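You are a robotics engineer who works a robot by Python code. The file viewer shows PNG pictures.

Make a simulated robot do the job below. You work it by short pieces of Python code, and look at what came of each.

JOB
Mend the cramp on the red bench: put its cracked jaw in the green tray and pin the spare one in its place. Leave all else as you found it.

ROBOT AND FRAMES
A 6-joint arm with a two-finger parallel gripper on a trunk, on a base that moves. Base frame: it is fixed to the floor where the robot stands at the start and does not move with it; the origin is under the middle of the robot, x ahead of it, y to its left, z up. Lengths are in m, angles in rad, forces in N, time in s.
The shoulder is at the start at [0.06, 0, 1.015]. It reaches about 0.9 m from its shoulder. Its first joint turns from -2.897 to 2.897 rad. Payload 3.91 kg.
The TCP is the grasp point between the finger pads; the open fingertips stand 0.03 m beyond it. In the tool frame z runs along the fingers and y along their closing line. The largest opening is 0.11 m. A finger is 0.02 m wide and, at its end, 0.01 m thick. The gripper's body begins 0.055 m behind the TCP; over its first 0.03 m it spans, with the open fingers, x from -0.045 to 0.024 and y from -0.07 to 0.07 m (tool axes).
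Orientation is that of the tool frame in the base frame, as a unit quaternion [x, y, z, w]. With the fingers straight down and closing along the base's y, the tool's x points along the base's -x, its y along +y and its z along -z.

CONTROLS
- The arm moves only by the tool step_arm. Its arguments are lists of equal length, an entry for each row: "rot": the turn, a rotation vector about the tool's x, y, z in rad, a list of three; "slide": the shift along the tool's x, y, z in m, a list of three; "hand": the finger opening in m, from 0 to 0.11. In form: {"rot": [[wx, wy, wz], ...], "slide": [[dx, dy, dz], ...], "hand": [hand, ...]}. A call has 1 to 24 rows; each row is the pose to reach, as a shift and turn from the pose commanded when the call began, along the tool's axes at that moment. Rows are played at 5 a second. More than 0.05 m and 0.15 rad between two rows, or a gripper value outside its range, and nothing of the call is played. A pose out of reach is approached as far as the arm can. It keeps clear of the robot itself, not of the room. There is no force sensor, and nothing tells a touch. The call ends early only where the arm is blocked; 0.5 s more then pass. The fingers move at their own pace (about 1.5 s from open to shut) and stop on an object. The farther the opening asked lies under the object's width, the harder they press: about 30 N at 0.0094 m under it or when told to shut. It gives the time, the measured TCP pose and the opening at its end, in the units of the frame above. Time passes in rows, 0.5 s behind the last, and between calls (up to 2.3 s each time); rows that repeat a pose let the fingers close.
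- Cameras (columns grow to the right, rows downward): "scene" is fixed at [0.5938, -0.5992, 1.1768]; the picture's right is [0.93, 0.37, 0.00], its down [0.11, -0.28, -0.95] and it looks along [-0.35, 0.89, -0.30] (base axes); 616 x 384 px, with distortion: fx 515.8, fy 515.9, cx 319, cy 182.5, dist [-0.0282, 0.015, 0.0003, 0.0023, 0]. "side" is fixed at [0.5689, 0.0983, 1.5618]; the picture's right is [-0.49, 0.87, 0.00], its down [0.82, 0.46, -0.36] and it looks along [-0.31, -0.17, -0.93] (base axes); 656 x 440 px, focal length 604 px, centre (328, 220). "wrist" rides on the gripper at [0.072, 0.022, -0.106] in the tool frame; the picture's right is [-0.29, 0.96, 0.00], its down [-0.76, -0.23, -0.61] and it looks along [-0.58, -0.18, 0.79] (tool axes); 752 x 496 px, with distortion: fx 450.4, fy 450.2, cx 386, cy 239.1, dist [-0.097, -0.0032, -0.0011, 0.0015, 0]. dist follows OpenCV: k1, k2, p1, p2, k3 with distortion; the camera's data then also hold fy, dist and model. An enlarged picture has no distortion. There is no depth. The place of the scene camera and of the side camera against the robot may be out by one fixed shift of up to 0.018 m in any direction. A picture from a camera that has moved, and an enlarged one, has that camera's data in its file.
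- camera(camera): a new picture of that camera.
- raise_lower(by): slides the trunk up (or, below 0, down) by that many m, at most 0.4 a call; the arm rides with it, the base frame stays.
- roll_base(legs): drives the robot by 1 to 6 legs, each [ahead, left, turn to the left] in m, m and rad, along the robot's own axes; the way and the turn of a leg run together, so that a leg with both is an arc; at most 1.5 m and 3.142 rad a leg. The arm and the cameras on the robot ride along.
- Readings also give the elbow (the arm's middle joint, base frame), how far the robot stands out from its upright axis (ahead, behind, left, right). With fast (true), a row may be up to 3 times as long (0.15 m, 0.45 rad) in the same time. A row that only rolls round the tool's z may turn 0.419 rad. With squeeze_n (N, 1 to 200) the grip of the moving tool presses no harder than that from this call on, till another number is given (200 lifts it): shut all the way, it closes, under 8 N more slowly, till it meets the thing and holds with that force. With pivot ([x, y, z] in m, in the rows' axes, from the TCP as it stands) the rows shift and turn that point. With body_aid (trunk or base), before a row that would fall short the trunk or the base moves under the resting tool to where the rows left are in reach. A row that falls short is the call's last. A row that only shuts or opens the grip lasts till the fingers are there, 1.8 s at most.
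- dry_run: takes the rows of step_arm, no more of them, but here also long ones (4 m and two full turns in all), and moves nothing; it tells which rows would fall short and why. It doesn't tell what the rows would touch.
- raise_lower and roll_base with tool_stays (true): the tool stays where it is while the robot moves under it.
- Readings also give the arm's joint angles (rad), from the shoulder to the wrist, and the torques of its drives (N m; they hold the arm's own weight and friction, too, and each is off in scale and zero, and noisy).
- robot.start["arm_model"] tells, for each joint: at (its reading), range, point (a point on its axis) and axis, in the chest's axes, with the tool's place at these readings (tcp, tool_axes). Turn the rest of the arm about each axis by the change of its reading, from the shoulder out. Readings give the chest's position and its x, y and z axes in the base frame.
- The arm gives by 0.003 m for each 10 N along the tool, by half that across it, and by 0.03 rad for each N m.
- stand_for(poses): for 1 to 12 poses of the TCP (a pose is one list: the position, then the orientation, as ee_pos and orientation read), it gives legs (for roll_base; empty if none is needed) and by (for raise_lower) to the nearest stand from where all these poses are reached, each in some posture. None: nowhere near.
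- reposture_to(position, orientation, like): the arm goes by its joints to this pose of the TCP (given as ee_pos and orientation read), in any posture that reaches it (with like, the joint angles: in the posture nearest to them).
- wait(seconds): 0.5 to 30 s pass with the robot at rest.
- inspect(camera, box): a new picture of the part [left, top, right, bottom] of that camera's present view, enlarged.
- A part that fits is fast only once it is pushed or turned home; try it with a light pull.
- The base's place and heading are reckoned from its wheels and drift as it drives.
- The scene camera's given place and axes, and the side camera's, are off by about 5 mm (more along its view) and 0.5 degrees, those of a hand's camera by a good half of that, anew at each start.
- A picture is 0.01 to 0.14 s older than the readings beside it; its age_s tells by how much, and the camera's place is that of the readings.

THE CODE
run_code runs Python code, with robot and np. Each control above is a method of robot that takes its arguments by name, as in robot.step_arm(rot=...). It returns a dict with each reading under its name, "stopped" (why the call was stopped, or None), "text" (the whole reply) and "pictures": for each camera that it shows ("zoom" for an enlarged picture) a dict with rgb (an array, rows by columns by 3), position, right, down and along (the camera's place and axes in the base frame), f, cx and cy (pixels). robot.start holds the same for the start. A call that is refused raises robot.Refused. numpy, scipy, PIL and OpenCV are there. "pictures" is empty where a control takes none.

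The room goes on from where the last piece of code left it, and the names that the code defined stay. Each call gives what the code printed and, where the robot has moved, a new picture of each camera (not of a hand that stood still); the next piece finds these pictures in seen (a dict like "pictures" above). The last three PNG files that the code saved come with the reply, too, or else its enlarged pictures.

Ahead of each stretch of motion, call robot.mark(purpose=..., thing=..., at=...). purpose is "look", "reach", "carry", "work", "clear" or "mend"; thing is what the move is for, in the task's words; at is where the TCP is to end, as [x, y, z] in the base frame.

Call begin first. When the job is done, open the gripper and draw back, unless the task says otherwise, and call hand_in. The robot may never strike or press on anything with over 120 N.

Request:
begin()

```text
The code runs in /workdir/runs/start0.
time: 0.0
ee_pos: [0.2827, -0.1967, 1.0227]
orientation: [-0.001, 1.0, 0.0, 0.0]
opening: 0.1101
joint angles: [0.726, 0.077, 0.0, 1.878, 0.0, 1.187, -0.726]
joint torques: [0.17, -6.85, 0.48, -6.23, 0.0, -0.05, 0.05]
elbow: [0.0556, 0.0029, 1.3806]
trunk travel left (down, up): [-0.455, 0.135]
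robot x, y, heading: [0.003, 0.0001, -0.002]
stands out: [0.338, 0.296, 0.296, 0.296]
chest position: [0.0005, -0.0002, 1.0147]
chest axes: [[1.0, 0.0, -0.0001], [0.0, 1.0, -0.0002], [0.0001, 0.0002, 1.0]]
at 0 s; pictures: scene, wrist, side
```

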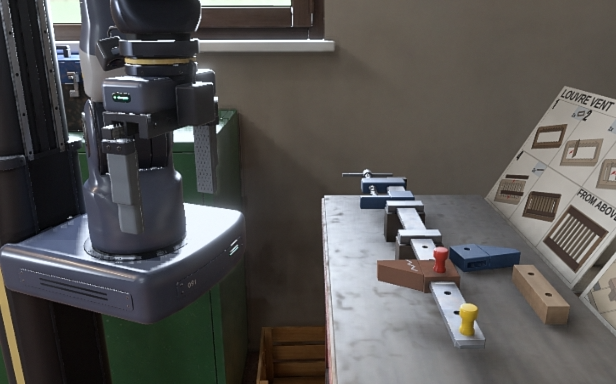

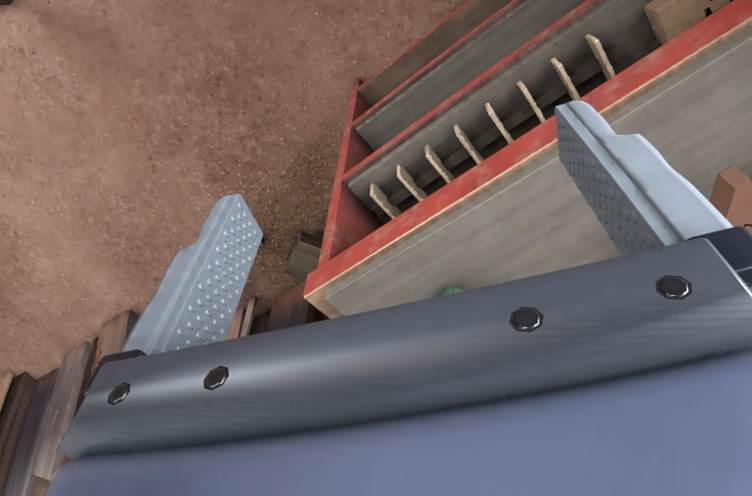

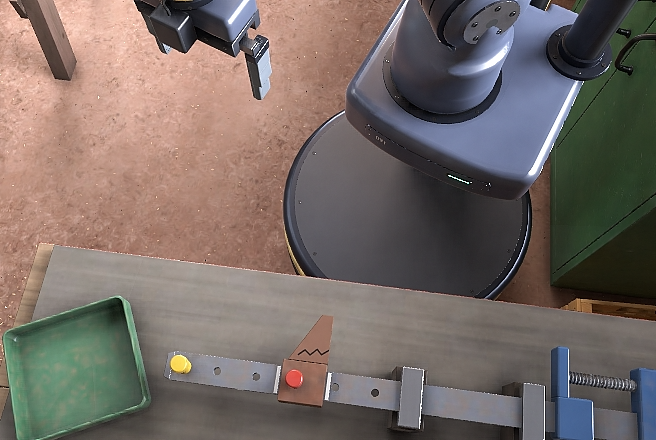

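```python
from PIL import Image
print(robot.start.keys())
for k,v in robot.start.items():
    if k!='pictures': print(k, v)
for c,p in robot.start['pictures'].items():
    print(c,{k:v for k,v in p.items() if k!='rgb'})
r=robot.inspect(camera='scene',box=[330,160,616,384])
print({k:v for k,v in r['pictures']['zoom'].items() if k!='rgb'}, r['pictures']['zoom']['rgb'].shape)
r=robot.inspect(camera='side',box=[140,290,440,440])
r=robot.inspect(camera='scene',box=[480,70,616,320])
```

```text
dict_keys(['stopped', 'text', 'time', 'ee_pos', 'orientation', 'opening', 'joint angles', 'joint torques', 'elbow', 'trunk travel left (down, up)', 'robot x, y, heading', 'stands out', 'chest position', 'chest axes', 'pictures', 'arm_model'])
stopped None
text time: 0.0
ee_pos: [0.2827, -0.1967, 1.0227]
orientation: [-0.001, 1.0, 0.0, 0.0]
opening: 0.1101
joint angles: [0.726, 0.077, 0.0, 1.878, 0.0, 1.187, -0.726]
joint torques: [0.17, -6.85, 0.48, -6.23, 0.0, -0.05, 0.05]
elbow: [0.0556, 0.0029, 1.3806]
trunk travel left (down, up): [-0.455, 0.135]
robot x, y, heading: [0.003, 0.0001, -0.002]
stands out: [0.338, 0.296, 0.296, 0.296]
chest position: [0.0005, -0.0002, 1.0147]
chest axes: [[1.0, 0.0, -0.0001], [0.0, 1.0, -0.0002], [0.0001, 0.0002, 1.0]]
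time 0.0
ee_pos [0.2827, -0.1967, 1.0227]
orientation [-0.001, 1.0, 0.0, 0.0]
opening 0.1101
joint angles [0.726, 0.077, 0.0, 1.878, 0.0, 1.187, -0.726]
joint torques [0.17, -6.85, 0.48, -6.23, 0.0, -0.05, 0.05]
elbow [0.0556, 0.0029, 1.3806]
trunk travel left (down, up) [-0.455, 0.135]
robot x, y, heading [0.003, 0.0001, -0.002]
stands out [0.338, 0.296, 0.296, 0.296]
chest position [0.0005, -0.0002, 1.0147]
chest axes [[1.0, 0.0, -0.0001], [0.0, 1.0, -0.0002], [0.0001, 0.0002, 1.0]]
arm_model {'at': [0.72606, 0.07592, 0.0, 1.87797, -0.00017, 1.18752, -0.72588], 'range': [[-2.86234, 2.86234], [-1.46608, 2.05949], [0.0, 0.0], [0.03491, 2.6529], [-2.86234, 2.86234], [-2.00713, 2.00713], [-3.00197, 3.00197]], 'point': [[0.0599, -0.0001, -0.1655], [0.0599, -0.0002, 0.0002], [0.0661, -0.0057, 0.109], [0.0582, 0.0013, 0.3654], [0.1244, -0.0574, 0.2974], [0.2829, -0.1981, 0.2119], [0.2829, -0.1981, 0.1419]], 'axis': [[0.0001, 0.0002, -1.0], [0.6639, 0.7479, 0.0002], [0.0, 0.0, 0.0], [0.6639, 0.7479, 0.0002], [0.6936, -0.6157, -0.3739], [0.6638, 0.7479, 0.0001], [0.0001, 0.0, -1.0]], 'slides': [False, False, False, False, False, False, False], 'tcp': [0.2829, -0.1981, 0.0069], 'tool_axes': [[-1.0, 0.0, -0.0001], [0.0, 1.0, 0.0], [0.0001, 0.0, -1.0]]}
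scene {'position': array([ 0.5938, -0.5992,  1.1768]), 'right': array([0.9306, 0.366 , 0.    ]), 'down': array([ 0.1113, -0.2831, -0.9526]), 'along': array([-0.3486,  0.8865, -0.3043]), 'f': 515.8, 'cx': 319.0, 'cy': 182.5, 'fy': 515.9, 'dist': array([-0.0282,  0.015 ,  0.0003,  0.0023,  0.    ]), 'model': 'radial', 'age_s': 0.102}
wrist {'position': array([ 0.212 , -0.1758,  1.1288]), 'right': array([2.901e-01, 9.570e-01, 5.000e-04]), 'down': array([ 0.7603, -0.2308,  0.6072]), 'along': array([ 0.5813, -0.1757, -0.7945]), 'f': 450.4, 'cx': 386.0, 'cy': 239.1, 'fy': 450.2, 'dist': array([-0.097 , -0.0032, -0.0011,  0.0015,  0.    ]), 'model': 'radial', 'age_s': 0.11}
side {'position': array([0.5689, 0.0983, 1.5618]), 'right': array([-0.4873,  0.8732,  0.    ]), 'down': array([ 0.8162,  0.4555, -0.3556]), 'along': array([-0.3105, -0.1733, -0.9346]), 'f': 604.4, 'cx': 328.0, 'cy': 220.0, 'age_s': 0.098}
{'position': array([ 0.5938, -0.5992,  1.1768]), 'right': array([0.9306, 0.366 , 0.    ]), 'down': array([ 0.1113, -0.2831, -0.9526]), 'along': array([-0.3486,  0.8865, -0.3043]), 'f': 880.5, 'cx': 56.9, 'cy': 38.6, 'age_s': 0.102} (385, 616, 3)
at 0 s; pictures: 002_zoom.png, 003_zoom.png, 004_zoom.png
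```

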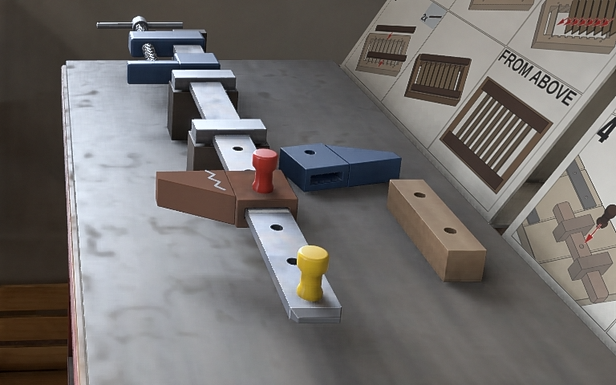

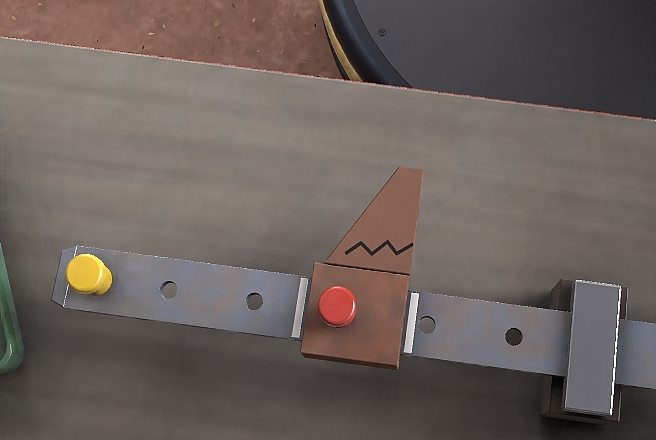

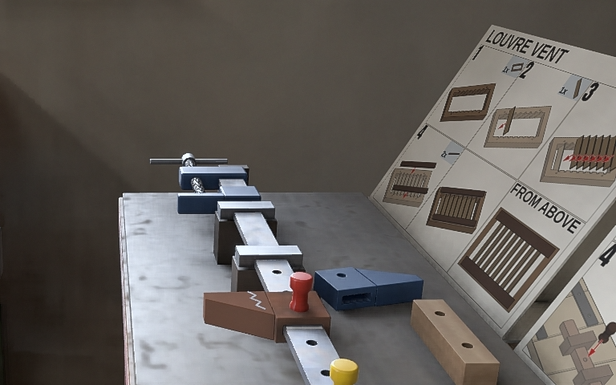

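```python
r=robot.inspect(camera='scene',box=[430,225,540,295])
r=robot.inspect(camera='scene',box=[365,225,475,300])
r=robot.inspect(camera='scene',box=[530,230,616,340])
```

```text
at 0 s; pictures: 005_zoom.png, 006_zoom.png, 007_zoom.png
```

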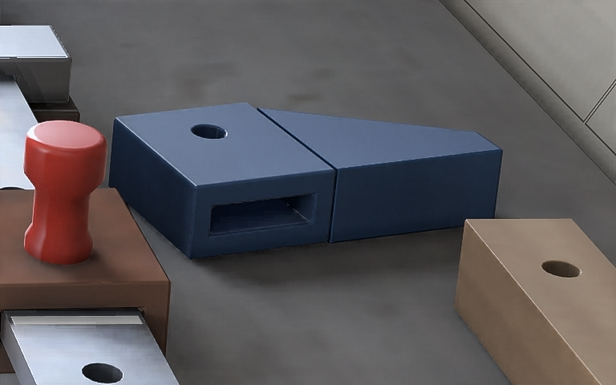

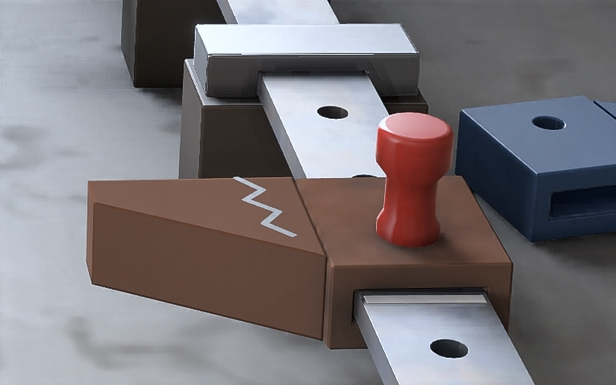

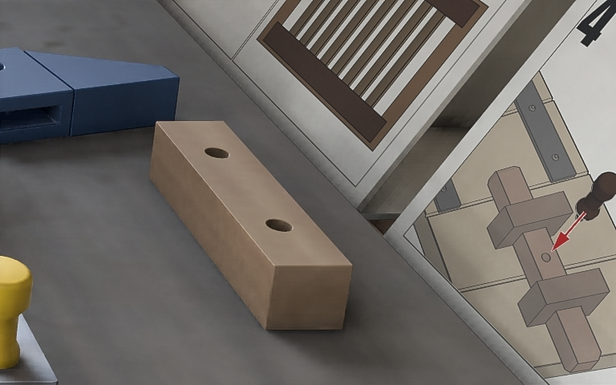

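```python
import cv2
Z={}
def zoom(name,cam,box):
    r=robot.inspect(camera=cam,box=box); Z[name]=r['pictures']['zoom']; return Z[name]
def ray(p,u,v):
    f=p['f']; fy=p.get('fy',f)
    if 'dist' in p and p['dist'] is not None:
        K=np.array([[f,0,p['cx']],[0,fy,p['cy']],[0,0,1.]])
        x,y=cv2.undistortPoints(np.array([[[u,v]]],float),K,np.array(p['dist'],float)).ravel()
    else:
        x=(u-p['cx'])/f; y=(v-p['cy'])/fy
    d=np.array(p['along'])+x*np.array(p['right'])+y*np.array(p['down'])
    return np.array(p['position'],float), d/np.linalg.norm(d)
def proj(p,X):
    d=np.array(X,float)-np.array(p['position'])
    c=np.array([d@p['right'],d@p['down'],d@p['along']])
    f=p['f']; fy=p.get('fy',f)
    if 'dist' in p and p['dist'] is not None:
        K=np.array([[f,0,p['cx']],[0,fy,p['cy']],[0,0,1.]])
        return cv2.projectPoints(c.reshape(1,3),np.zeros(3),np.zeros(3),K,np.array(p['dist'],float))[0].ravel()
    return np.array([p['cx']+f*c[0]/c[2],p['cy']+fy*c[1]/c[2]])
def onz(p,u,v,z):
    o,d=ray(p,u,v); return o+d*(z-o[2])/d[2]
def tri(*obs):
    A=np.zeros((3,3)); b=np.zeros(3); rs=[]
    for p,u,v in obs:
        o,d=ray(p,u,v); M=np.eye(3)-np.outer(d,d); A+=M; b+=M@o; rs.append((o,M))
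    X=np.linalg.solve(A,b)
    return X,[float(np.linalg.norm(M@(X-o))) for o,M in rs]
np.set_printoptions(precision=4,suppress=True)
zoom('s1','side',[150,335,260,409])
zoom('s2','side',[245,310,390,415])
zoom('c1','scene',[415,275,515,360])
```

```text
at 0 s; pictures: 008_zoom.png, 009_zoom.png, 010_zoom.png
```

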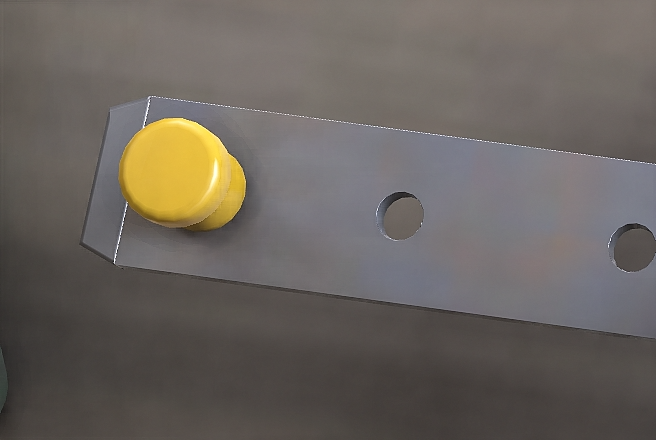

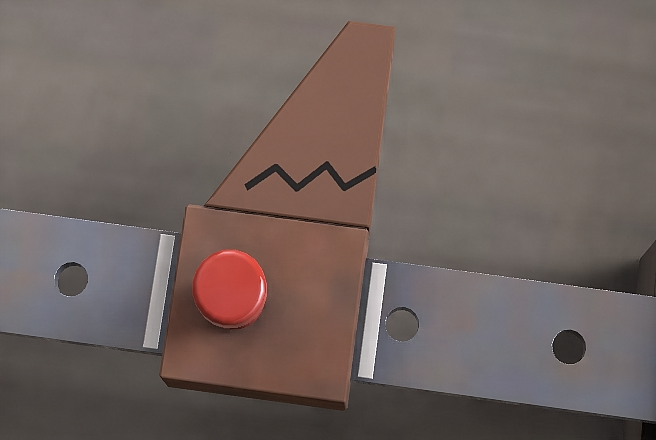

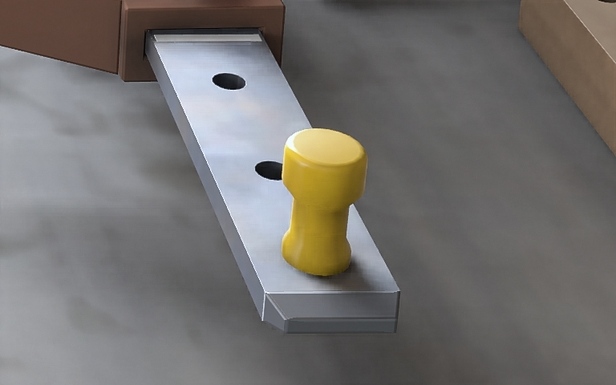

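```python
zoom('c2','scene',[365,225,475,300])
zoom('c3','scene',[430,225,540,295])
zoom('c4','scene',[530,230,616,340])
s1,s2,c1,c2=Z['s1'],Z['s2'],Z['c1'],Z['c2']
print('ypin top',tri((s1,170,170),(c1,326,147)))
print('hole2',tri((s1,400,216),(c1,271,170)))
print('hole3',tri((s1,633,247),(c1,228,81)),tri((s2,71,279),(c2,449,348)))
print('bar corner near robot',tri((s1,150,97),(c1,264,293)))
print('bar corner far',tri((s1,115,264),(c1,399,291)))
print('tip near',tri((s1,110,110),(c1,287,320)))
print('tip far',tri((s1,81,243),(c1,396,319)))
print('rpin top',tri((s2,229,287),(c2,414,126)))
print('hole6',tri((s2,569,346),(c2,333,112)))
print('jaw c near/near',tri((s2,187,205),(c2,329,265)))
print('jaw c near/far',tri((s2,161,377),(c2,513,262)))
print('jaw c far/far',tri((s2,347,401),(c2,463,177)))
print('jaw c far/near',tri((s2,369,229),(c2,297,179)))
print('jaw tip 1',tri((s2,349,22),(c2,93,203)))
print('jaw tip 2',tri((s2,394,26),(c2,88,181)))
```

```text
ypin top (array([ 0.5688, -0.0895,  0.8816]), [0.0027883669815547216, 0.0027883669815547563])
hole2 (array([ 0.5542, -0.0542,  0.8514]), [0.0030582289024604845, 0.003058228902460335])
hole3 (array([ 0.5373, -0.012 ,  0.8511]), [0.0030233292546381014, 0.003023329254638144]) (array([ 0.5375, -0.012 ,  0.8513]), [0.0029454349697703333, 0.002945434969770016])
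bar corner near robot (array([ 0.5592, -0.1092,  0.8514]), [0.002750306606055498, 0.0027503066060554863])
bar corner far (array([ 0.5888, -0.0969,  0.8516]), [0.002762051846085258, 0.0027620518460854987])
tip near (array([ 0.5652, -0.1151,  0.8495]), [0.0026155500692812013, 0.002615550069281331])
tip far (array([ 0.5889, -0.1055,  0.8496]), [0.0026748731258804045, 0.0026748731258804588])
rpin top (array([0.5203, 0.0304, 0.8886]), [0.003399133934540567, 0.0033991339345403582])
hole6 (array([0.4864, 0.1149, 0.8504]), [0.0032310845097023202, 0.003231084509702263])
jaw c near/near (array([0.505 , 0.0063, 0.8581]), [0.0033947095372884695, 0.0033947095372884968])
jaw c near/far (array([0.5477, 0.0235, 0.859 ]), [0.0029812536142140435, 0.002981253614214057])
jaw c far/far (array([0.529 , 0.0698, 0.858 ]), [0.0028743326530226666, 0.002874332653022583])
jaw c far/near (array([0.4871, 0.0529, 0.8575]), [0.002656131824477278, 0.0026561318244774476])
jaw tip 1 (array([0.4396, 0.0199, 0.8568]), [0.0029949146182771187, 0.002994914618277171])
jaw tip 2 (array([0.4347, 0.0316, 0.8571]), [0.002725846179069982, 0.002725846179069853])
at 0 s; pictures: 011_zoom.png, 012_zoom.png, 013_zoom.png
```

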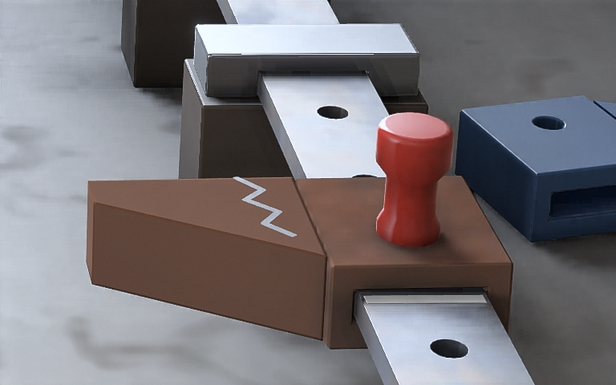

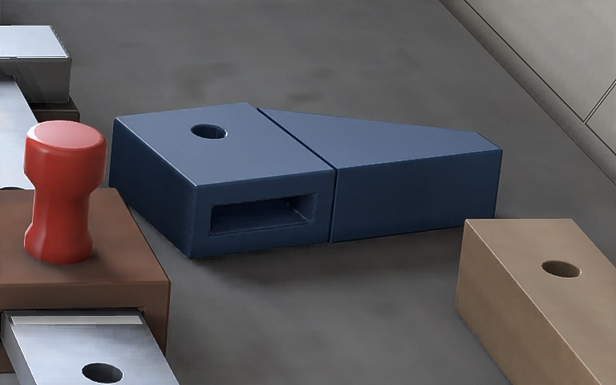

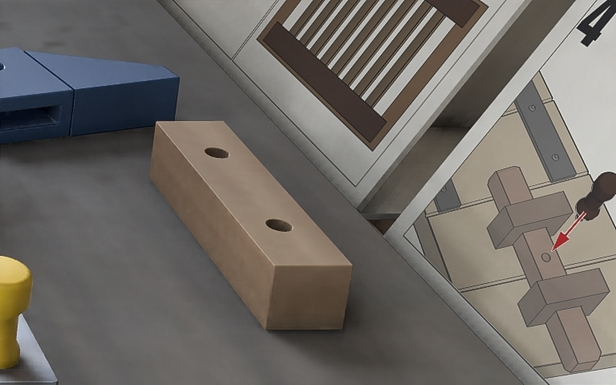

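```python
zoom('s3','side',[0,280,180,440])
zoom('s4','side',[370,330,656,440])
zoom('c5','scene',[335,160,445,260])
```

```text
at 0 s; pictures: 014_zoom.png, 015_zoom.png, 016_zoom.png
```

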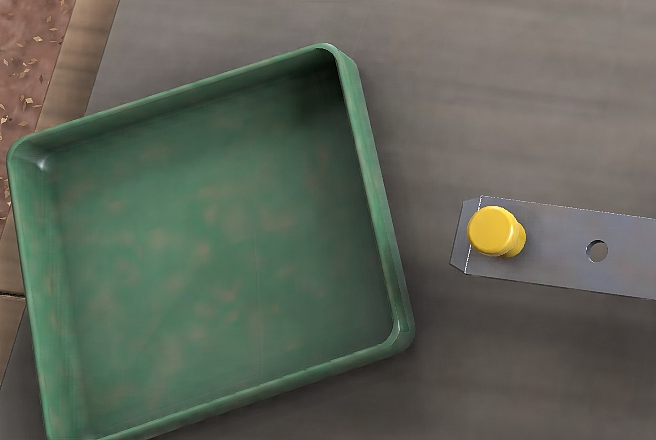

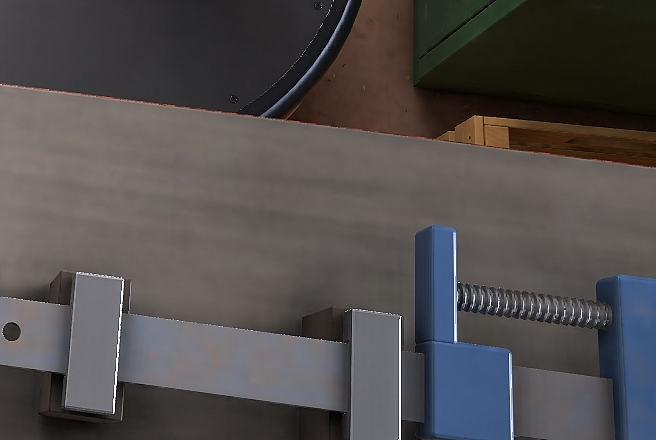

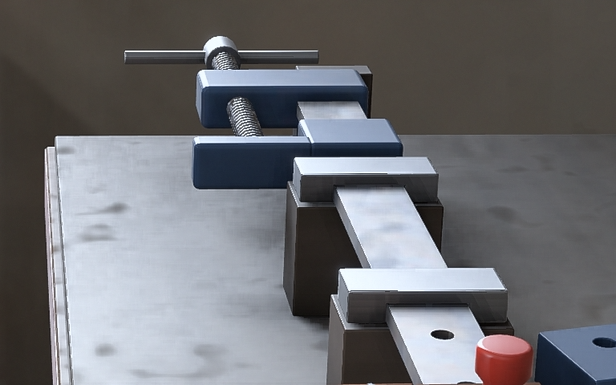

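```python
zoom('sf','side',[200,10,320,110])
zoom('cf','scene',[80,110,250,245])
Image.fromarray(robot.start['pictures']['wrist']['rgb']).resize((1504,992),Image.LANCZOS).save('w.png')
Image.fromarray(Z['sf']['rgb']).save('sf.png');Image.fromarray(Z['cf']['rgb']).save('cf.png')
```

```text
at 0 s; pictures: w.png, sf.png, cf.png
```

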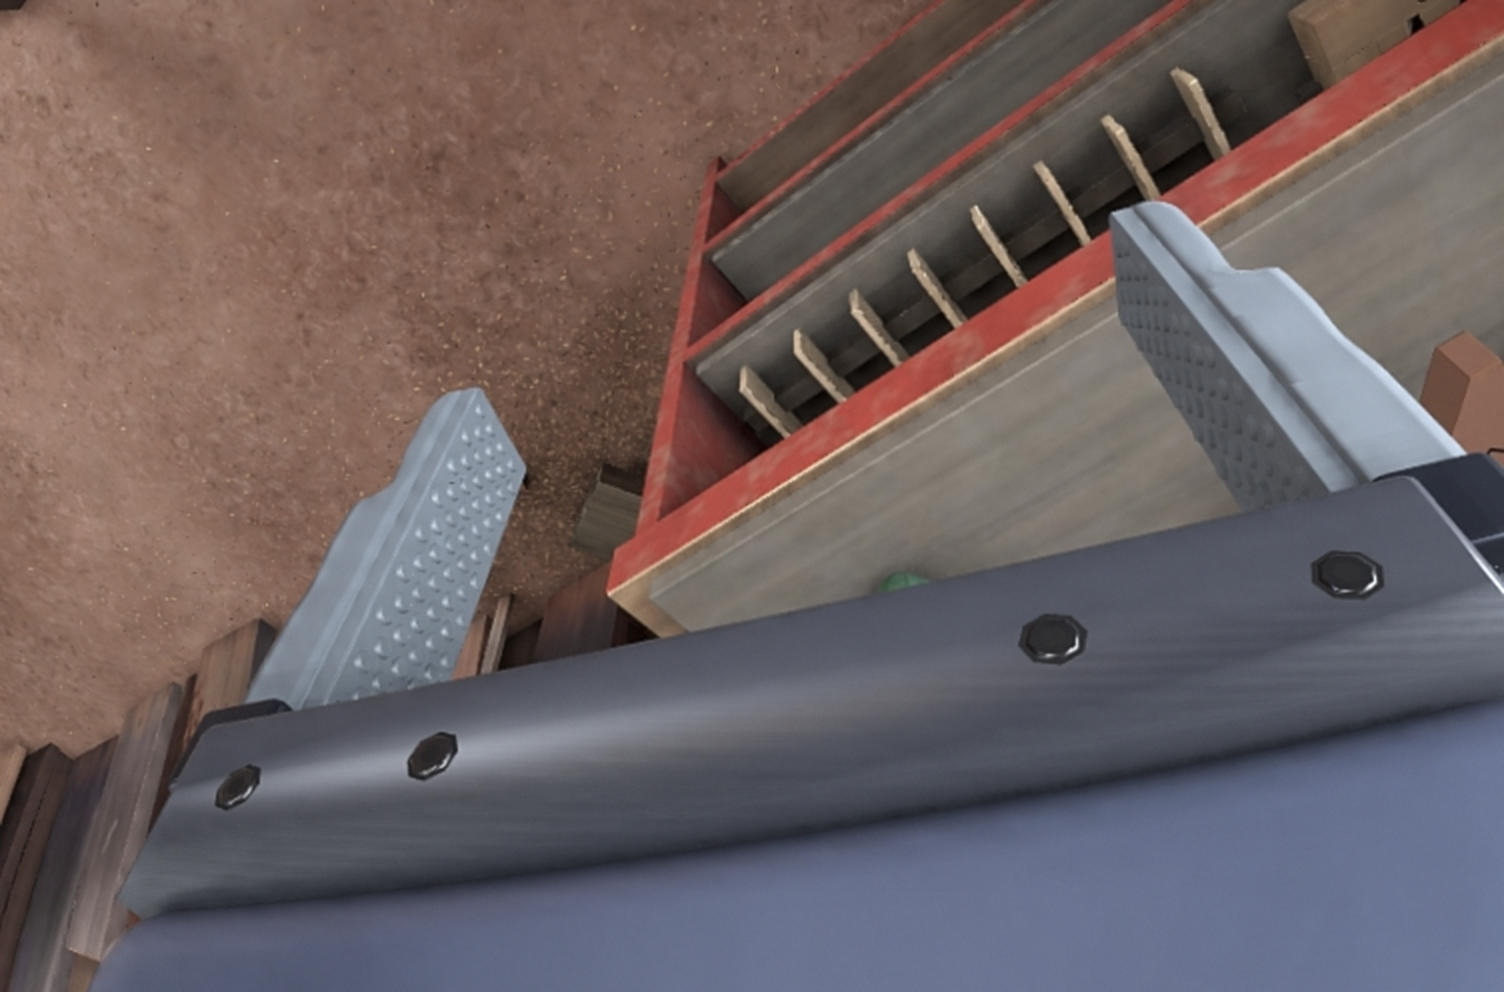

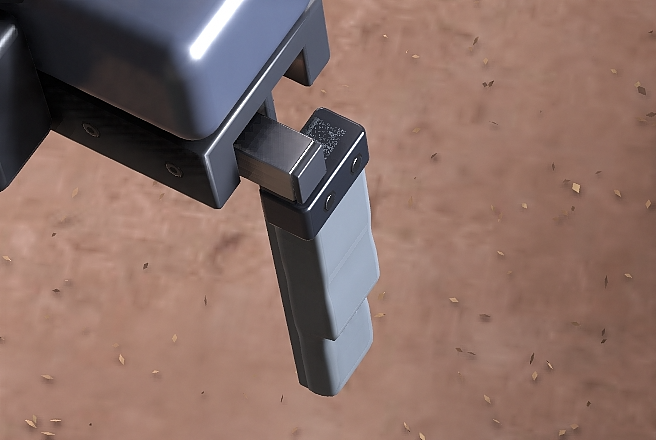

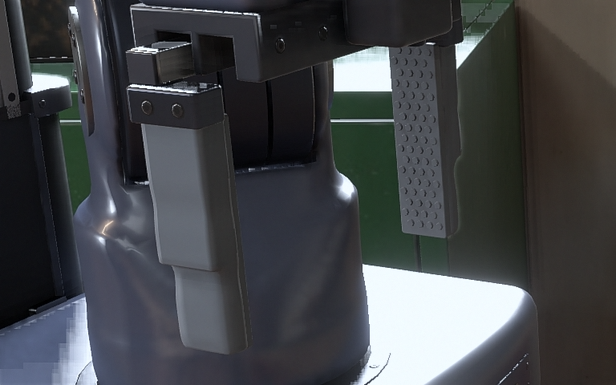

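```python
from scipy.spatial.transform import Rotation as Rot
from scipy.optimize import least_squares
st=robot.start
def pose(r): return np.array(r['ee_pos'],float), Rot.from_quat(r['orientation']).as_matrix()
p0,R0=pose(st)
for nm,pic in (('sf',Z['sf']),('cf',Z['cf']),('w',st['pictures']['wrist'])):
    for sx in (-1,1):
        for sy in (-1,1):
            X=p0+R0@np.array([sx*.01,sy*.055,.03])
            q=proj(pic,X)
            print(nm,sx,sy,q*(2 if nm=='w' else 1))
c3,c4,c5,s3,s4=[Z[k] for k in ('c3','c4','c5','s3','s4')]
print('support base',tri((s4,303,317),(c5,293,315)))
print('strap corner',tri((s4,76,272),(c5,347,291)))
for zt in (0.80,0.81,0.82):
    print('zt',zt)
    top=[onz(c3,u,v,zt+0.022) for u,v in ((197,186),(334,169),(247,102),(115,117),(502,149),(476,132),(208,131))]
    print(np.array(top)); print([np.linalg.norm(top[i]-top[(i+1)%4]) for i in range(4)], onz(c3,192,258,zt),onz(c3,329,243,zt))
```

```text
sf -1 -1 [-43.5787 208.8144]
sf -1 1 [325.0194 389.6172]
sf 1 -1 [  0.2472 151.811 ]
sf 1 1 [366.6527 329.2977]
cf -1 -1 [271.0519 342.1981]
cf -1 1 [456.2692 238.5625]
cf 1 -1 [220.8451 333.4304]
cf 1 1 [412.3651 232.5401]
w -1 -1 [511.1916 458.5868]
w -1 1 [1105.2138  304.1153]
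w 1 -1 [460.2831 371.182 ]
w 1 1 [1093.9703  192.9209]
support base (array([0.3952, 0.2508, 0.7861]), [0.0037524892815963013, 0.003752489281596261])
strap corner (array([0.4456, 0.1295, 0.8559]), [0.003710055254346954, 0.0037100552543469566])
zt 0.8
[[0.5391 0.1559 0.822 ]
 [0.5743 0.1814 0.822 ]
 [0.5466 0.2199 0.822 ]
 [0.5111 0.1944 0.822 ]
 [0.6187 0.2131 0.822 ]
 [0.6114 0.2226 0.822 ]
 [0.5379 0.1945 0.822 ]]
[np.float64(0.043481088586633944), np.float64(0.047366774021616584), np.float64(0.043687483046482546), np.float64(0.047628547789260824)] [0.5397 0.1549 0.8   ] [0.5752 0.1787 0.8   ]
zt 0.81
[[0.5406 0.1346 0.832 ]
 [0.5748 0.1594 0.832 ]
 [0.5479 0.1968 0.832 ]
 [0.5134 0.172  0.832 ]
 [0.618  0.1902 0.832 ]
 [0.6109 0.1994 0.832 ]
 [0.5395 0.1721 0.832 ]]
[np.float64(0.04225557876175683), np.float64(0.04603174656892171), np.float64(0.042456156015860204), np.float64(0.0462861422709614)] [0.5411 0.1349 0.81  ] [0.5757 0.1581 0.81  ]
zt 0.82
[[0.5422 0.1133 0.842 ]
 [0.5754 0.1374 0.842 ]
 [0.5492 0.1737 0.842 ]
 [0.5157 0.1497 0.842 ]
 [0.6173 0.1673 0.842 ]
 [0.6104 0.1763 0.842 ]
 [0.5411 0.1497 0.842 ]]
[np.float64(0.041030068936879945), np.float64(0.04469671911622664), np.float64(0.0412248289852378), np.float64(0.044943736752662)] [0.5425 0.1149 0.82  ] [0.5762 0.1375 0.82  ]
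at 0 s; pictures: none, as the robot has not moved
```

```python
zoom('wl','wrist',[180,180,306,263])
zoom('wr','wrist',[515,90,641,173])
zoom('cf2','scene',[160,140,262,204])
for k in ('wl','wr','cf2'): print({a:b for a,b in Z[k].items() if a!='rgb'},Z[k]['rgb'].shape)
```

```text
{'position': array([ 0.212 , -0.1758,  1.1288]), 'right': array([0.2901, 0.957 , 0.0005]), 'down': array([ 0.7603, -0.2308,  0.6072]), 'along': array([ 0.5813, -0.1757, -0.7945]), 'f': 2585.6, 'cx': 1213.1, 'cy': 351.4, 'age_s': 0.11} (497, 752, 3)
{'position': array([ 0.212 , -0.1758,  1.1288]), 'right': array([0.2901, 0.957 , 0.0005]), 'down': array([ 0.7603, -0.2308,  0.6072]), 'along': array([ 0.5813, -0.1757, -0.7945]), 'f': 2487.5, 'cx': -718.6, 'cy': 862.5, 'age_s': 0.11} (497, 752, 3)
{'position': array([ 0.5938, -0.5992,  1.1768]), 'right': array([0.9306, 0.366 , 0.    ]), 'down': array([ 0.1113, -0.2831, -0.9526]), 'along': array([-0.3486,  0.8865, -0.3043]), 'f': 3088.9, 'cx': 957.1, 'cy': 255.7, 'age_s': 0.102} (385, 616, 3)
at 0 s; pictures: 019_zoom.png, 020_zoom.png, 021_zoom.png
```

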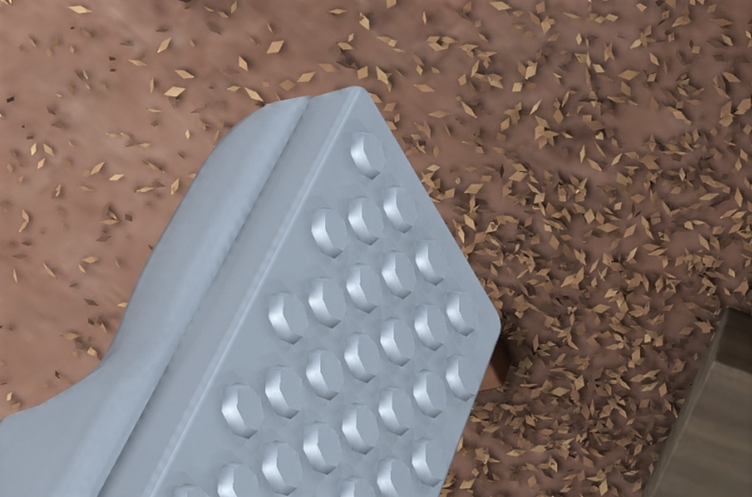

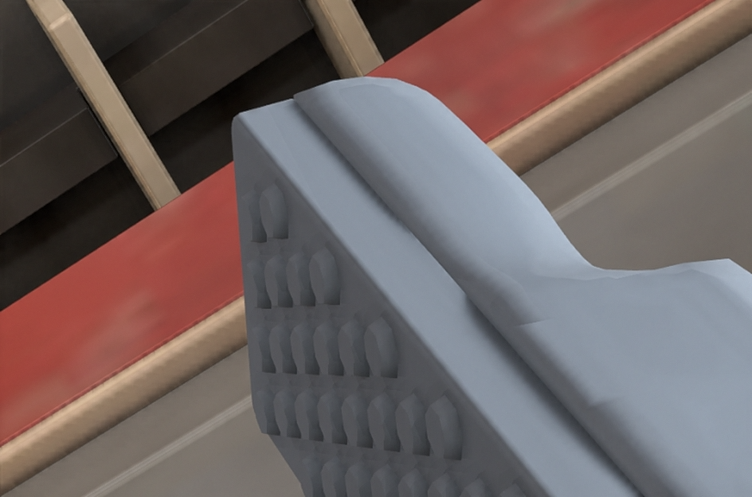

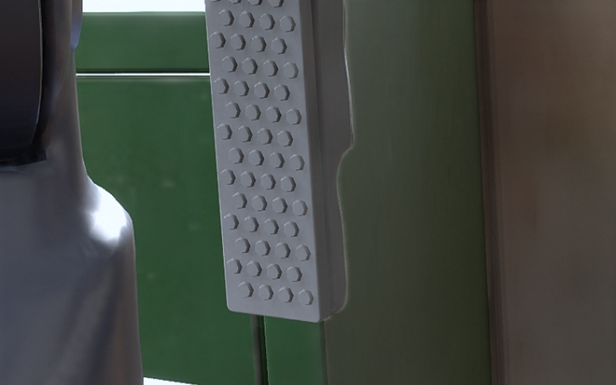

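```python
def cam_of(p):
    return np.array(p['position'],float), np.array([p['right'],p['down'],p['along']],float).T
def orth(M):
    U,S,Vt=np.linalg.svd(M); return U@Vt
def corr(p,d):
    # d: 3 shift (camera axes) + 3 rotation (camera axes)
    o,M=cam_of(p); M=orth(M)
    q=dict(p); M2=M@Rot.from_rotvec(d[3:]).as_matrix()
    q['position']=o+M@d[:3]; q['right'],q['down'],q['along']=M2.T
    return q
def camname(p):
    o=np.array(p['position'])
    if np.linalg.norm(o-[0.5938,-0.5992,1.1768])<1e-3: return 'scene'
    if np.linalg.norm(o-[0.5689,0.0983,1.5618])<1e-3: return 'side'
    return 'wrist'
# wrist mount in tool frame
ow,Mw=cam_of(st['pictures']['wrist'])
print(R0.T@(ow-p0), (R0.T@Mw).T)
OBS={ 'ytop':[('s1',170,170),('c1',326,147)],'h2':[('s1',400,216),('c1',271,170)],
 'h3':[('s1',633,247),('c1',228,81),('s2',71,279),('c2',449,348)],
 'bcn':[('s1',150,97),('c1',264,293)],'bcf':[('s1',115,264),('c1',399,291)],
 'rtop':[('s2',229,287),('c2',414,126)],'h6':[('s2',569,346),('c2',333,112)],
 'j1':[('s2',187,205),('c2',329,265)],'j2':[('s2',161,377),('c2',513,262)],'j3':[('s2',347,401),('c2',463,177)],
 'jt1':[('s2',349,22),('c2',93,203)],'jt2':[('s2',394,26),('c2',88,181)],'supb':[('s4',303,317),('c5',293,315)],'strap':[('s4',76,272),('c5',347,291)]}
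KN=[('wl',362,84,p0+R0@[.01,-.0555,.03],.0003),('wl',504,327,p0+R0@[-.01,-.0555,.03],.0003),
    ('wr',231,113,p0+R0@[.01,.0555,.03],.0003),('wr',256,432,p0+R0@[-.01,.0555,.03],.0003),
    ('cf2',226,311,p0+R0@[.01,.0555,.03],.0008),('cf2',320,323,p0+R0@[-.01,.0555,.03],.0008),
    ('cf',246,349,p0+R0@[-.01,-.0555,.03],.0015),('sf',300,385,p0+R0@[-.01,.0555,.03],.0012)]
def perp(p,u,v,X):
    o,d=ray(p,u,v); w=X-o; e=w-d*(w@d)
    a=np.cross(d,p['down']); a/=np.linalg.norm(a); b=np.cross(d,a)
    return np.array([e@a,e@b])
CAL={}
def bundle():
    names=list(OBS)
    X0=[tri(*[(Z[k],u,v) for k,u,v in OBS[n]])[0] for n in names]
    def unpack(x):
        D={'scene':x[0:6].copy(),'side':x[6:12].copy(),'wrist':x[12:18]}
        for c,k in (('scene','c1'),('side','s1')): D[c][:3]+=cam_of(Z[k])[1].T@x[18:21]
        return D
    def f(x):
        D=unpack(x); P={k:corr(Z[k],D[camname(Z[k])]) for k in Z}
        r=[x[0:3]/[.004,.004,.008],x[3:6]/.006,x[6:9]/[.004,.004,.008],x[9:12]/.006,x[12:15]/[.002,.002,.004],x[15:18]/.004,x[18:21]/.008]
        for i,n in enumerate(names):
            for k,u,v in OBS[n]: r.append(perp(P[k],u,v,x[21+3*i:24+3*i])/.0004)
        for k,u,v,X,s in KN: r.append(perp(P[k],u,v,X)/s)
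        return np.concatenate(r)
    s=least_squares(f,np.concatenate([np.zeros(21)]+X0),x_scale=1e-3)
    CAL.update(unpack(s.x)); print('cost',s.cost,CAL)
    return {n:s.x[21+3*i:24+3*i] for i,n in enumerate(names)},s
PT,s=bundle()
for k,v in PT.items(): print(k,v)
def C(k): 
    p=Z[k] if isinstance(k,str) else k
    return corr(p,CAL[camname(p)])
zt=PT['supb'][2]
for zt in (zt,zt-0.005):
    print('zt',zt)
    top=[onz(C('c3'),u,v,zt+0.022) for u,v in ((197,186),(334,169),(247,102),(115,117),(502,149),(476,132),(208,131))]
    print(np.array(top)); print([np.linalg.norm(top[i]-top[(i+1)%4]) for i in range(4)], np.degrees(np.arctan2(*(top[4]-top[0])[1::-1])))
    b=onz(C('c4'),267,329,zt); print('block base',b,onz(C('c4'),343,329,zt))
    for h in (.025,.03): print(h,[onz(C('c4'),u,v,zt+h) for u,v in ((274,265),(352,265),(225,121),(156,122),(217,153),(278,225))])
    print('tray rim',[onz(C('s3'),u,v,zt+.03) for u,v in ((335,42),(405,345),(5,150))])
```

```text
[ 0.0707  0.021  -0.1061] [[-0.292   0.9564 -0.0005]
 [-0.7598 -0.2323 -0.6072]
 [-0.5809 -0.1769  0.7945]]
cost 11.053189962798095 {'scene': array([ 0.0013, -0.0005,  0.0086, -0.0011,  0.0028,  0.0018]), 'side': array([ 0.0059, -0.0006,  0.0068,  0.0005,  0.0006, -0.0032]), 'wrist': array([-0.0025, -0.0022, -0.0028,  0.0011, -0.0017, -0.0043])}
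ytop [ 0.5657 -0.0835  0.8799]
h2 [ 0.5512 -0.0484  0.8499]
h3 [ 0.5345 -0.0065  0.8498]
bcn [ 0.5562 -0.103   0.8498]
bcf [ 0.5856 -0.0909  0.8499]
rtop [0.5176 0.0356 0.8872]
h6 [0.4839 0.1195 0.8492]
j1 [0.5024 0.0117 0.8568]
j2 [0.5448 0.0288 0.8575]
j3 [0.5262 0.0747 0.8566]
jt1 [0.4373 0.0252 0.8559]
jt2 [0.4325 0.0368 0.8562]
supb [0.3932 0.2544 0.7856]
strap [0.4434 0.134  0.855 ]
zt 0.7856307078231396
[[0.5379 0.1878 0.8076]
 [0.5742 0.214  0.8076]
 [0.5458 0.2536 0.8076]
 [0.5091 0.2276 0.8076]
 [0.6202 0.2464 0.8076]
 [0.6126 0.2562 0.8076]
 [0.5368 0.2276 0.8076]]
[np.float64(0.04480539785372322), np.float64(0.04879929264862163), np.float64(0.045014353327122565), np.float64(0.049076180722299155)] 35.40629279845867
block base [0.6566 0.0719 0.7856] [0.6837 0.0824 0.7856]
0.025 [array([0.6561, 0.0767, 0.8106]), array([0.6837, 0.0874, 0.8106]), array([0.6395, 0.1986, 0.8106]), array([0.611 , 0.1865, 0.8106]), array([0.6361, 0.1652, 0.8106]), array([0.6585, 0.1094, 0.8106])]
0.03 [array([0.6552, 0.0675, 0.8156]), array([0.6825, 0.0781, 0.8156]), array([0.6389, 0.1878, 0.8156]), array([0.6108, 0.1759, 0.8156]), array([0.6355, 0.1548, 0.8156]), array([0.6576, 0.0998, 0.8156])]
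tray rim [array([ 0.5311, -0.2103,  0.8156]), array([ 0.6237, -0.1057,  0.8156]), array([ 0.6427, -0.3087,  0.8156])]
zt 0.7806307078231396
[[0.5371 0.1984 0.8026]
 [0.574  0.2249 0.8026]
 [0.5452 0.2651 0.8026]
 [0.5079 0.2387 0.8026]
 [0.6206 0.2578 0.8026]
 [0.6129 0.2677 0.8026]
 [0.536  0.2387 0.8026]]
[np.float64(0.04541574013842909), np.float64(0.049464040049468964), np.float64(0.045627542018001434), np.float64(0.04974469991198413)] 35.40629279845868
block base [0.6574 0.0804 0.7806] [0.6848 0.091  0.7806]
0.025 [array([0.657 , 0.0858, 0.8056]), array([0.685 , 0.0967, 0.8056]), array([0.6402, 0.2095, 0.8056]), array([0.6113, 0.1972, 0.8056]), array([0.6367, 0.1756, 0.8056]), array([0.6594, 0.119 , 0.8056])]
0.03 [array([0.6561, 0.0767, 0.8106]), array([0.6837, 0.0874, 0.8106]), array([0.6395, 0.1986, 0.8106]), array([0.611 , 0.1865, 0.8106]), array([0.6361, 0.1652, 0.8106]), array([0.6585, 0.1094, 0.8106])]
tray rim [array([ 0.5309, -0.2124,  0.8106]), array([ 0.6241, -0.1071,  0.8106]), array([ 0.6432, -0.3115,  0.8106])]
at 0 s; pictures: none, as the robot has not moved
```

```python
from scipy.spatial.transform import Slerp
def RY(deg): return Rot.from_euler('z',deg,degrees=True).as_matrix()@np.diag([-1.,1,-1])
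CMD={'p':np.array([0.2830,-0.1975,1.0221]),'R':RY(0),'h':0.11}
LOG=[]
def rows_for(pts):
    p,R=CMD['p'],CMD['R']
    return dict(rot=[Rot.from_matrix(R.T@Rk).as_rotvec().tolist() for _,Rk,_ in pts],
                slide=[(R.T@(np.array(pk)-p)).tolist() for pk,_,_ in pts],hand=[float(h) for _,_,h in pts])
def yaw_of(R): return np.degrees(np.arctan2(-R[1,0],-R[0,0]))
def play(pts,**kw):
    r=robot.step_arm(**rows_for(pts),**kw)
    CMD['p']=np.array(pts[-1][0],float); CMD['R']=pts[-1][1]; CMD['h']=pts[-1][2]
    p,R=pose(r); LOG.append((CMD['p'].copy(),CMD['R'].copy(),r))
    print('t',r['time'],'stopped',r['stopped'],'pos',p,'err mm',(p-CMD['p'])*1e3,'rot err',Rot.from_matrix(R@CMD['R'].T).as_rotvec(),'open',r['opening'])
    print('   q',r['joint angles'],'tau',r['joint torques'],'trunk',r['trunk travel left (down, up)'])
    if r['stopped']: print(r['text'])
    return r
def path(way,R1=None,hand=None,v=0.04,w=0.13,n=None,rnd=0.03,rspan=(0,1),start=None,yaws=None):
    """smooth rows through way points (corners rounded), eased at both ends"""
    p,R=(CMD['p'],CMD['R']) if start is None else start
    R1=R if R1 is None else R1; hand=CMD['h'] if hand is None else hand
    P=[np.array(p,float)]+[np.array(x,float) for x in way]; dense=[P[0]]
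    for i in range(1,len(P)-1):
        a,b,c=P[i-1],P[i],P[i+1]
        r1=min(rnd,np.linalg.norm(b-a)*.5); r2=min(rnd,np.linalg.norm(c-b)*.5)
        A=b+(a-b)/np.linalg.norm(a-b)*r1; B=b+(c-b)/np.linalg.norm(c-b)*r2
        dense+=[(1-t)**2*A+2*t*(1-t)*b+t*t*B for t in np.linspace(0,1,12)]
    dense.append(P[-1]); dense=np.array(dense)
    s=np.r_[0,np.cumsum(np.linalg.norm(np.diff(dense,axis=0),axis=1)+1e-9)]
    rv=Rot.from_matrix(R1@R.T).as_rotvec()
    if yaws is not None: rv=np.array([0,0,np.radians(yaws)])
    if n is None: n=max(2,int(np.ceil(1.3*max(s[-1]/v,np.linalg.norm(rv)/w/(rspan[1]-rspan[0])))))
    tt=np.linspace(0,1,401); vel=np.minimum(1,np.minimum(tt,1-tt)/0.22); e=np.cumsum(vel); e/=e[-1]
    out=[]
    for k in range(1,n+1):
        a=np.interp(k/n,tt,e); b=np.clip((a-rspan[0])/(rspan[1]-rspan[0]),0,1)
        out.append((np.array([np.interp(a*s[-1],s,dense[:,j]) for j in range(3)]),Rot.from_rotvec(rv*b).as_matrix()@R,hand))
    return out
def hold(hand,n=1): return [(CMD['p'].copy(),CMD['R'].copy(),hand)]*n
bd=PT['h6']-PT['h2']; YAW=np.degrees(np.arctan2(bd[1],bd[0]))-90; print(YAW)
RB=RY(YAW)
def q_of(R): return Rot.from_matrix(R).as_quat().tolist()
print(robot.stand_for(poses=[[0.566,-0.083,0.886]+q_of(RB),[0.66,0.12,0.84]+q_of(RB),[0.637,0.176,0.84]+q_of(RB),[0.565,0.235,0.813]+q_of(RY(-144.6)),[0.49,0.04,0.868]+q_of(RB),[0.6,-0.22,0.82]+q_of(RB)])['text'])
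pts=path([[0.535,-0.095,0.995]],RB,0.045)
print(len(pts),robot.dry_run(**rows_for(pts))['text'])
robot.mark(purpose='reach',thing='yellow end pin',at=[0.5657,-0.0835,0.886])
r=play(pts)
```

```text
21.850224521708824
legs: []
by: 0.0
9 every row is in reach
t 2.9 stopped None pos [ 0.5351 -0.0954  0.9951] err mm [ 0.1 -0.4  0.1] rot err [-0.0063  0.0008 -0.0011] open 0.0446
   q [0.197, 0.581, 0.0, 1.314, -0.005, 1.246, -0.576] tau [0.31, -16.72, 0.52, -6.5, 0.0, 0.0, 0.0] trunk [-0.455, 0.135]
at 3 s; pictures: scene, wrist, side
```

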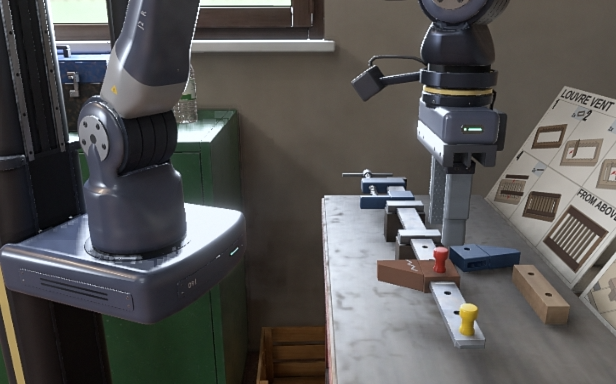

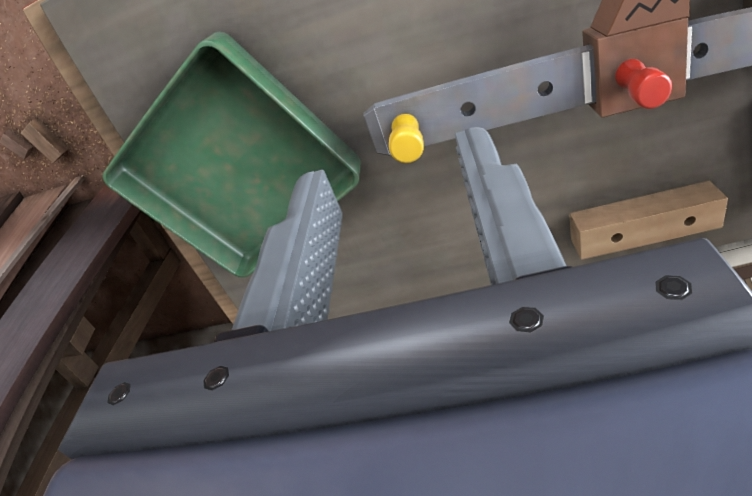

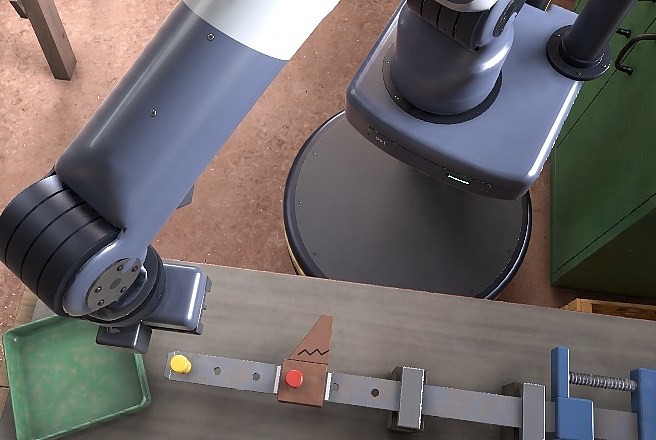

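```python
p1,R1=pose(r); w=seen['wrist']; ow,Mw=cam_of(w)
print(r['orientation'],R1.T@(ow-p1), (R1.T@Mw).T)
print(RB.T@(ow-CMD['p']), (RB.T@Mw).T)
zoom('w1a','wrist',[350,75,510,180])
zoom('w1b','wrist',[520,0,752,130])
zoom('w1c','wrist',[560,160,740,279])
```

```text
[-0.189, 0.982, -0.003, -0.001] [ 0.0703  0.0221 -0.1074] [[-0.2908  0.9568 -0.0037]
 [-0.7596 -0.2332 -0.6072]
 [-0.5818 -0.1739  0.7945]]
[ 0.07    0.0224 -0.1076] [[-0.2919  0.9565  0.0025]
 [-0.7612 -0.2307 -0.6061]
 [-0.5791 -0.1789  0.7953]]
at 3 s; pictures: 026_zoom.png, 027_zoom.png, 028_zoom.png
```

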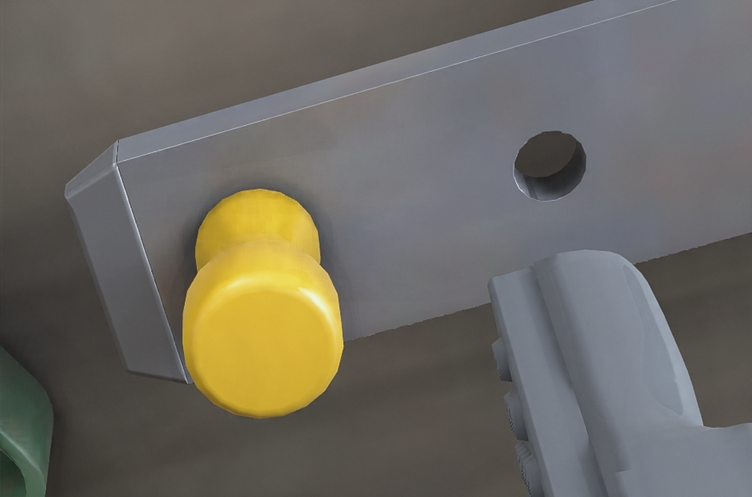

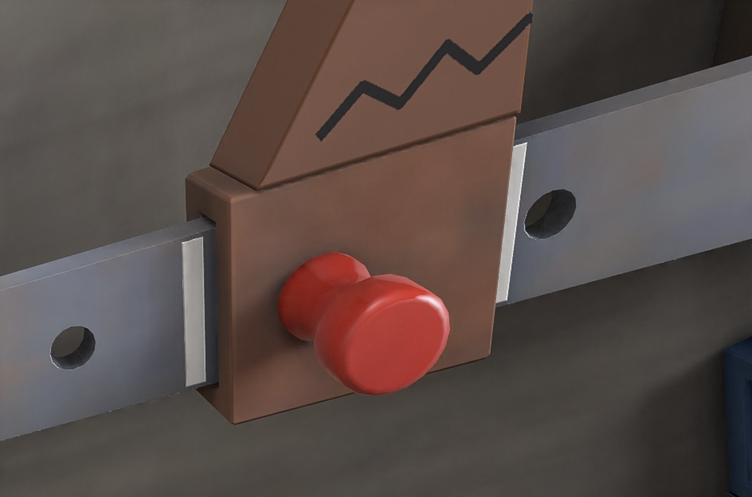

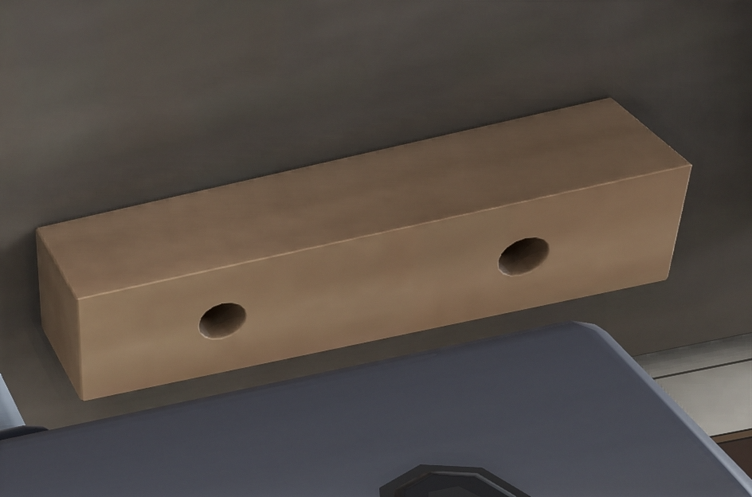

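```python
zoom('cf3','scene',[400,195,503,259])
zoom('w1d','wrist',[280,110,500,255])
zoom('w1e','wrist',[80,20,380,290])
```

```text
at 3 s; pictures: 029_zoom.png, 030_zoom.png, 031_zoom.png
```

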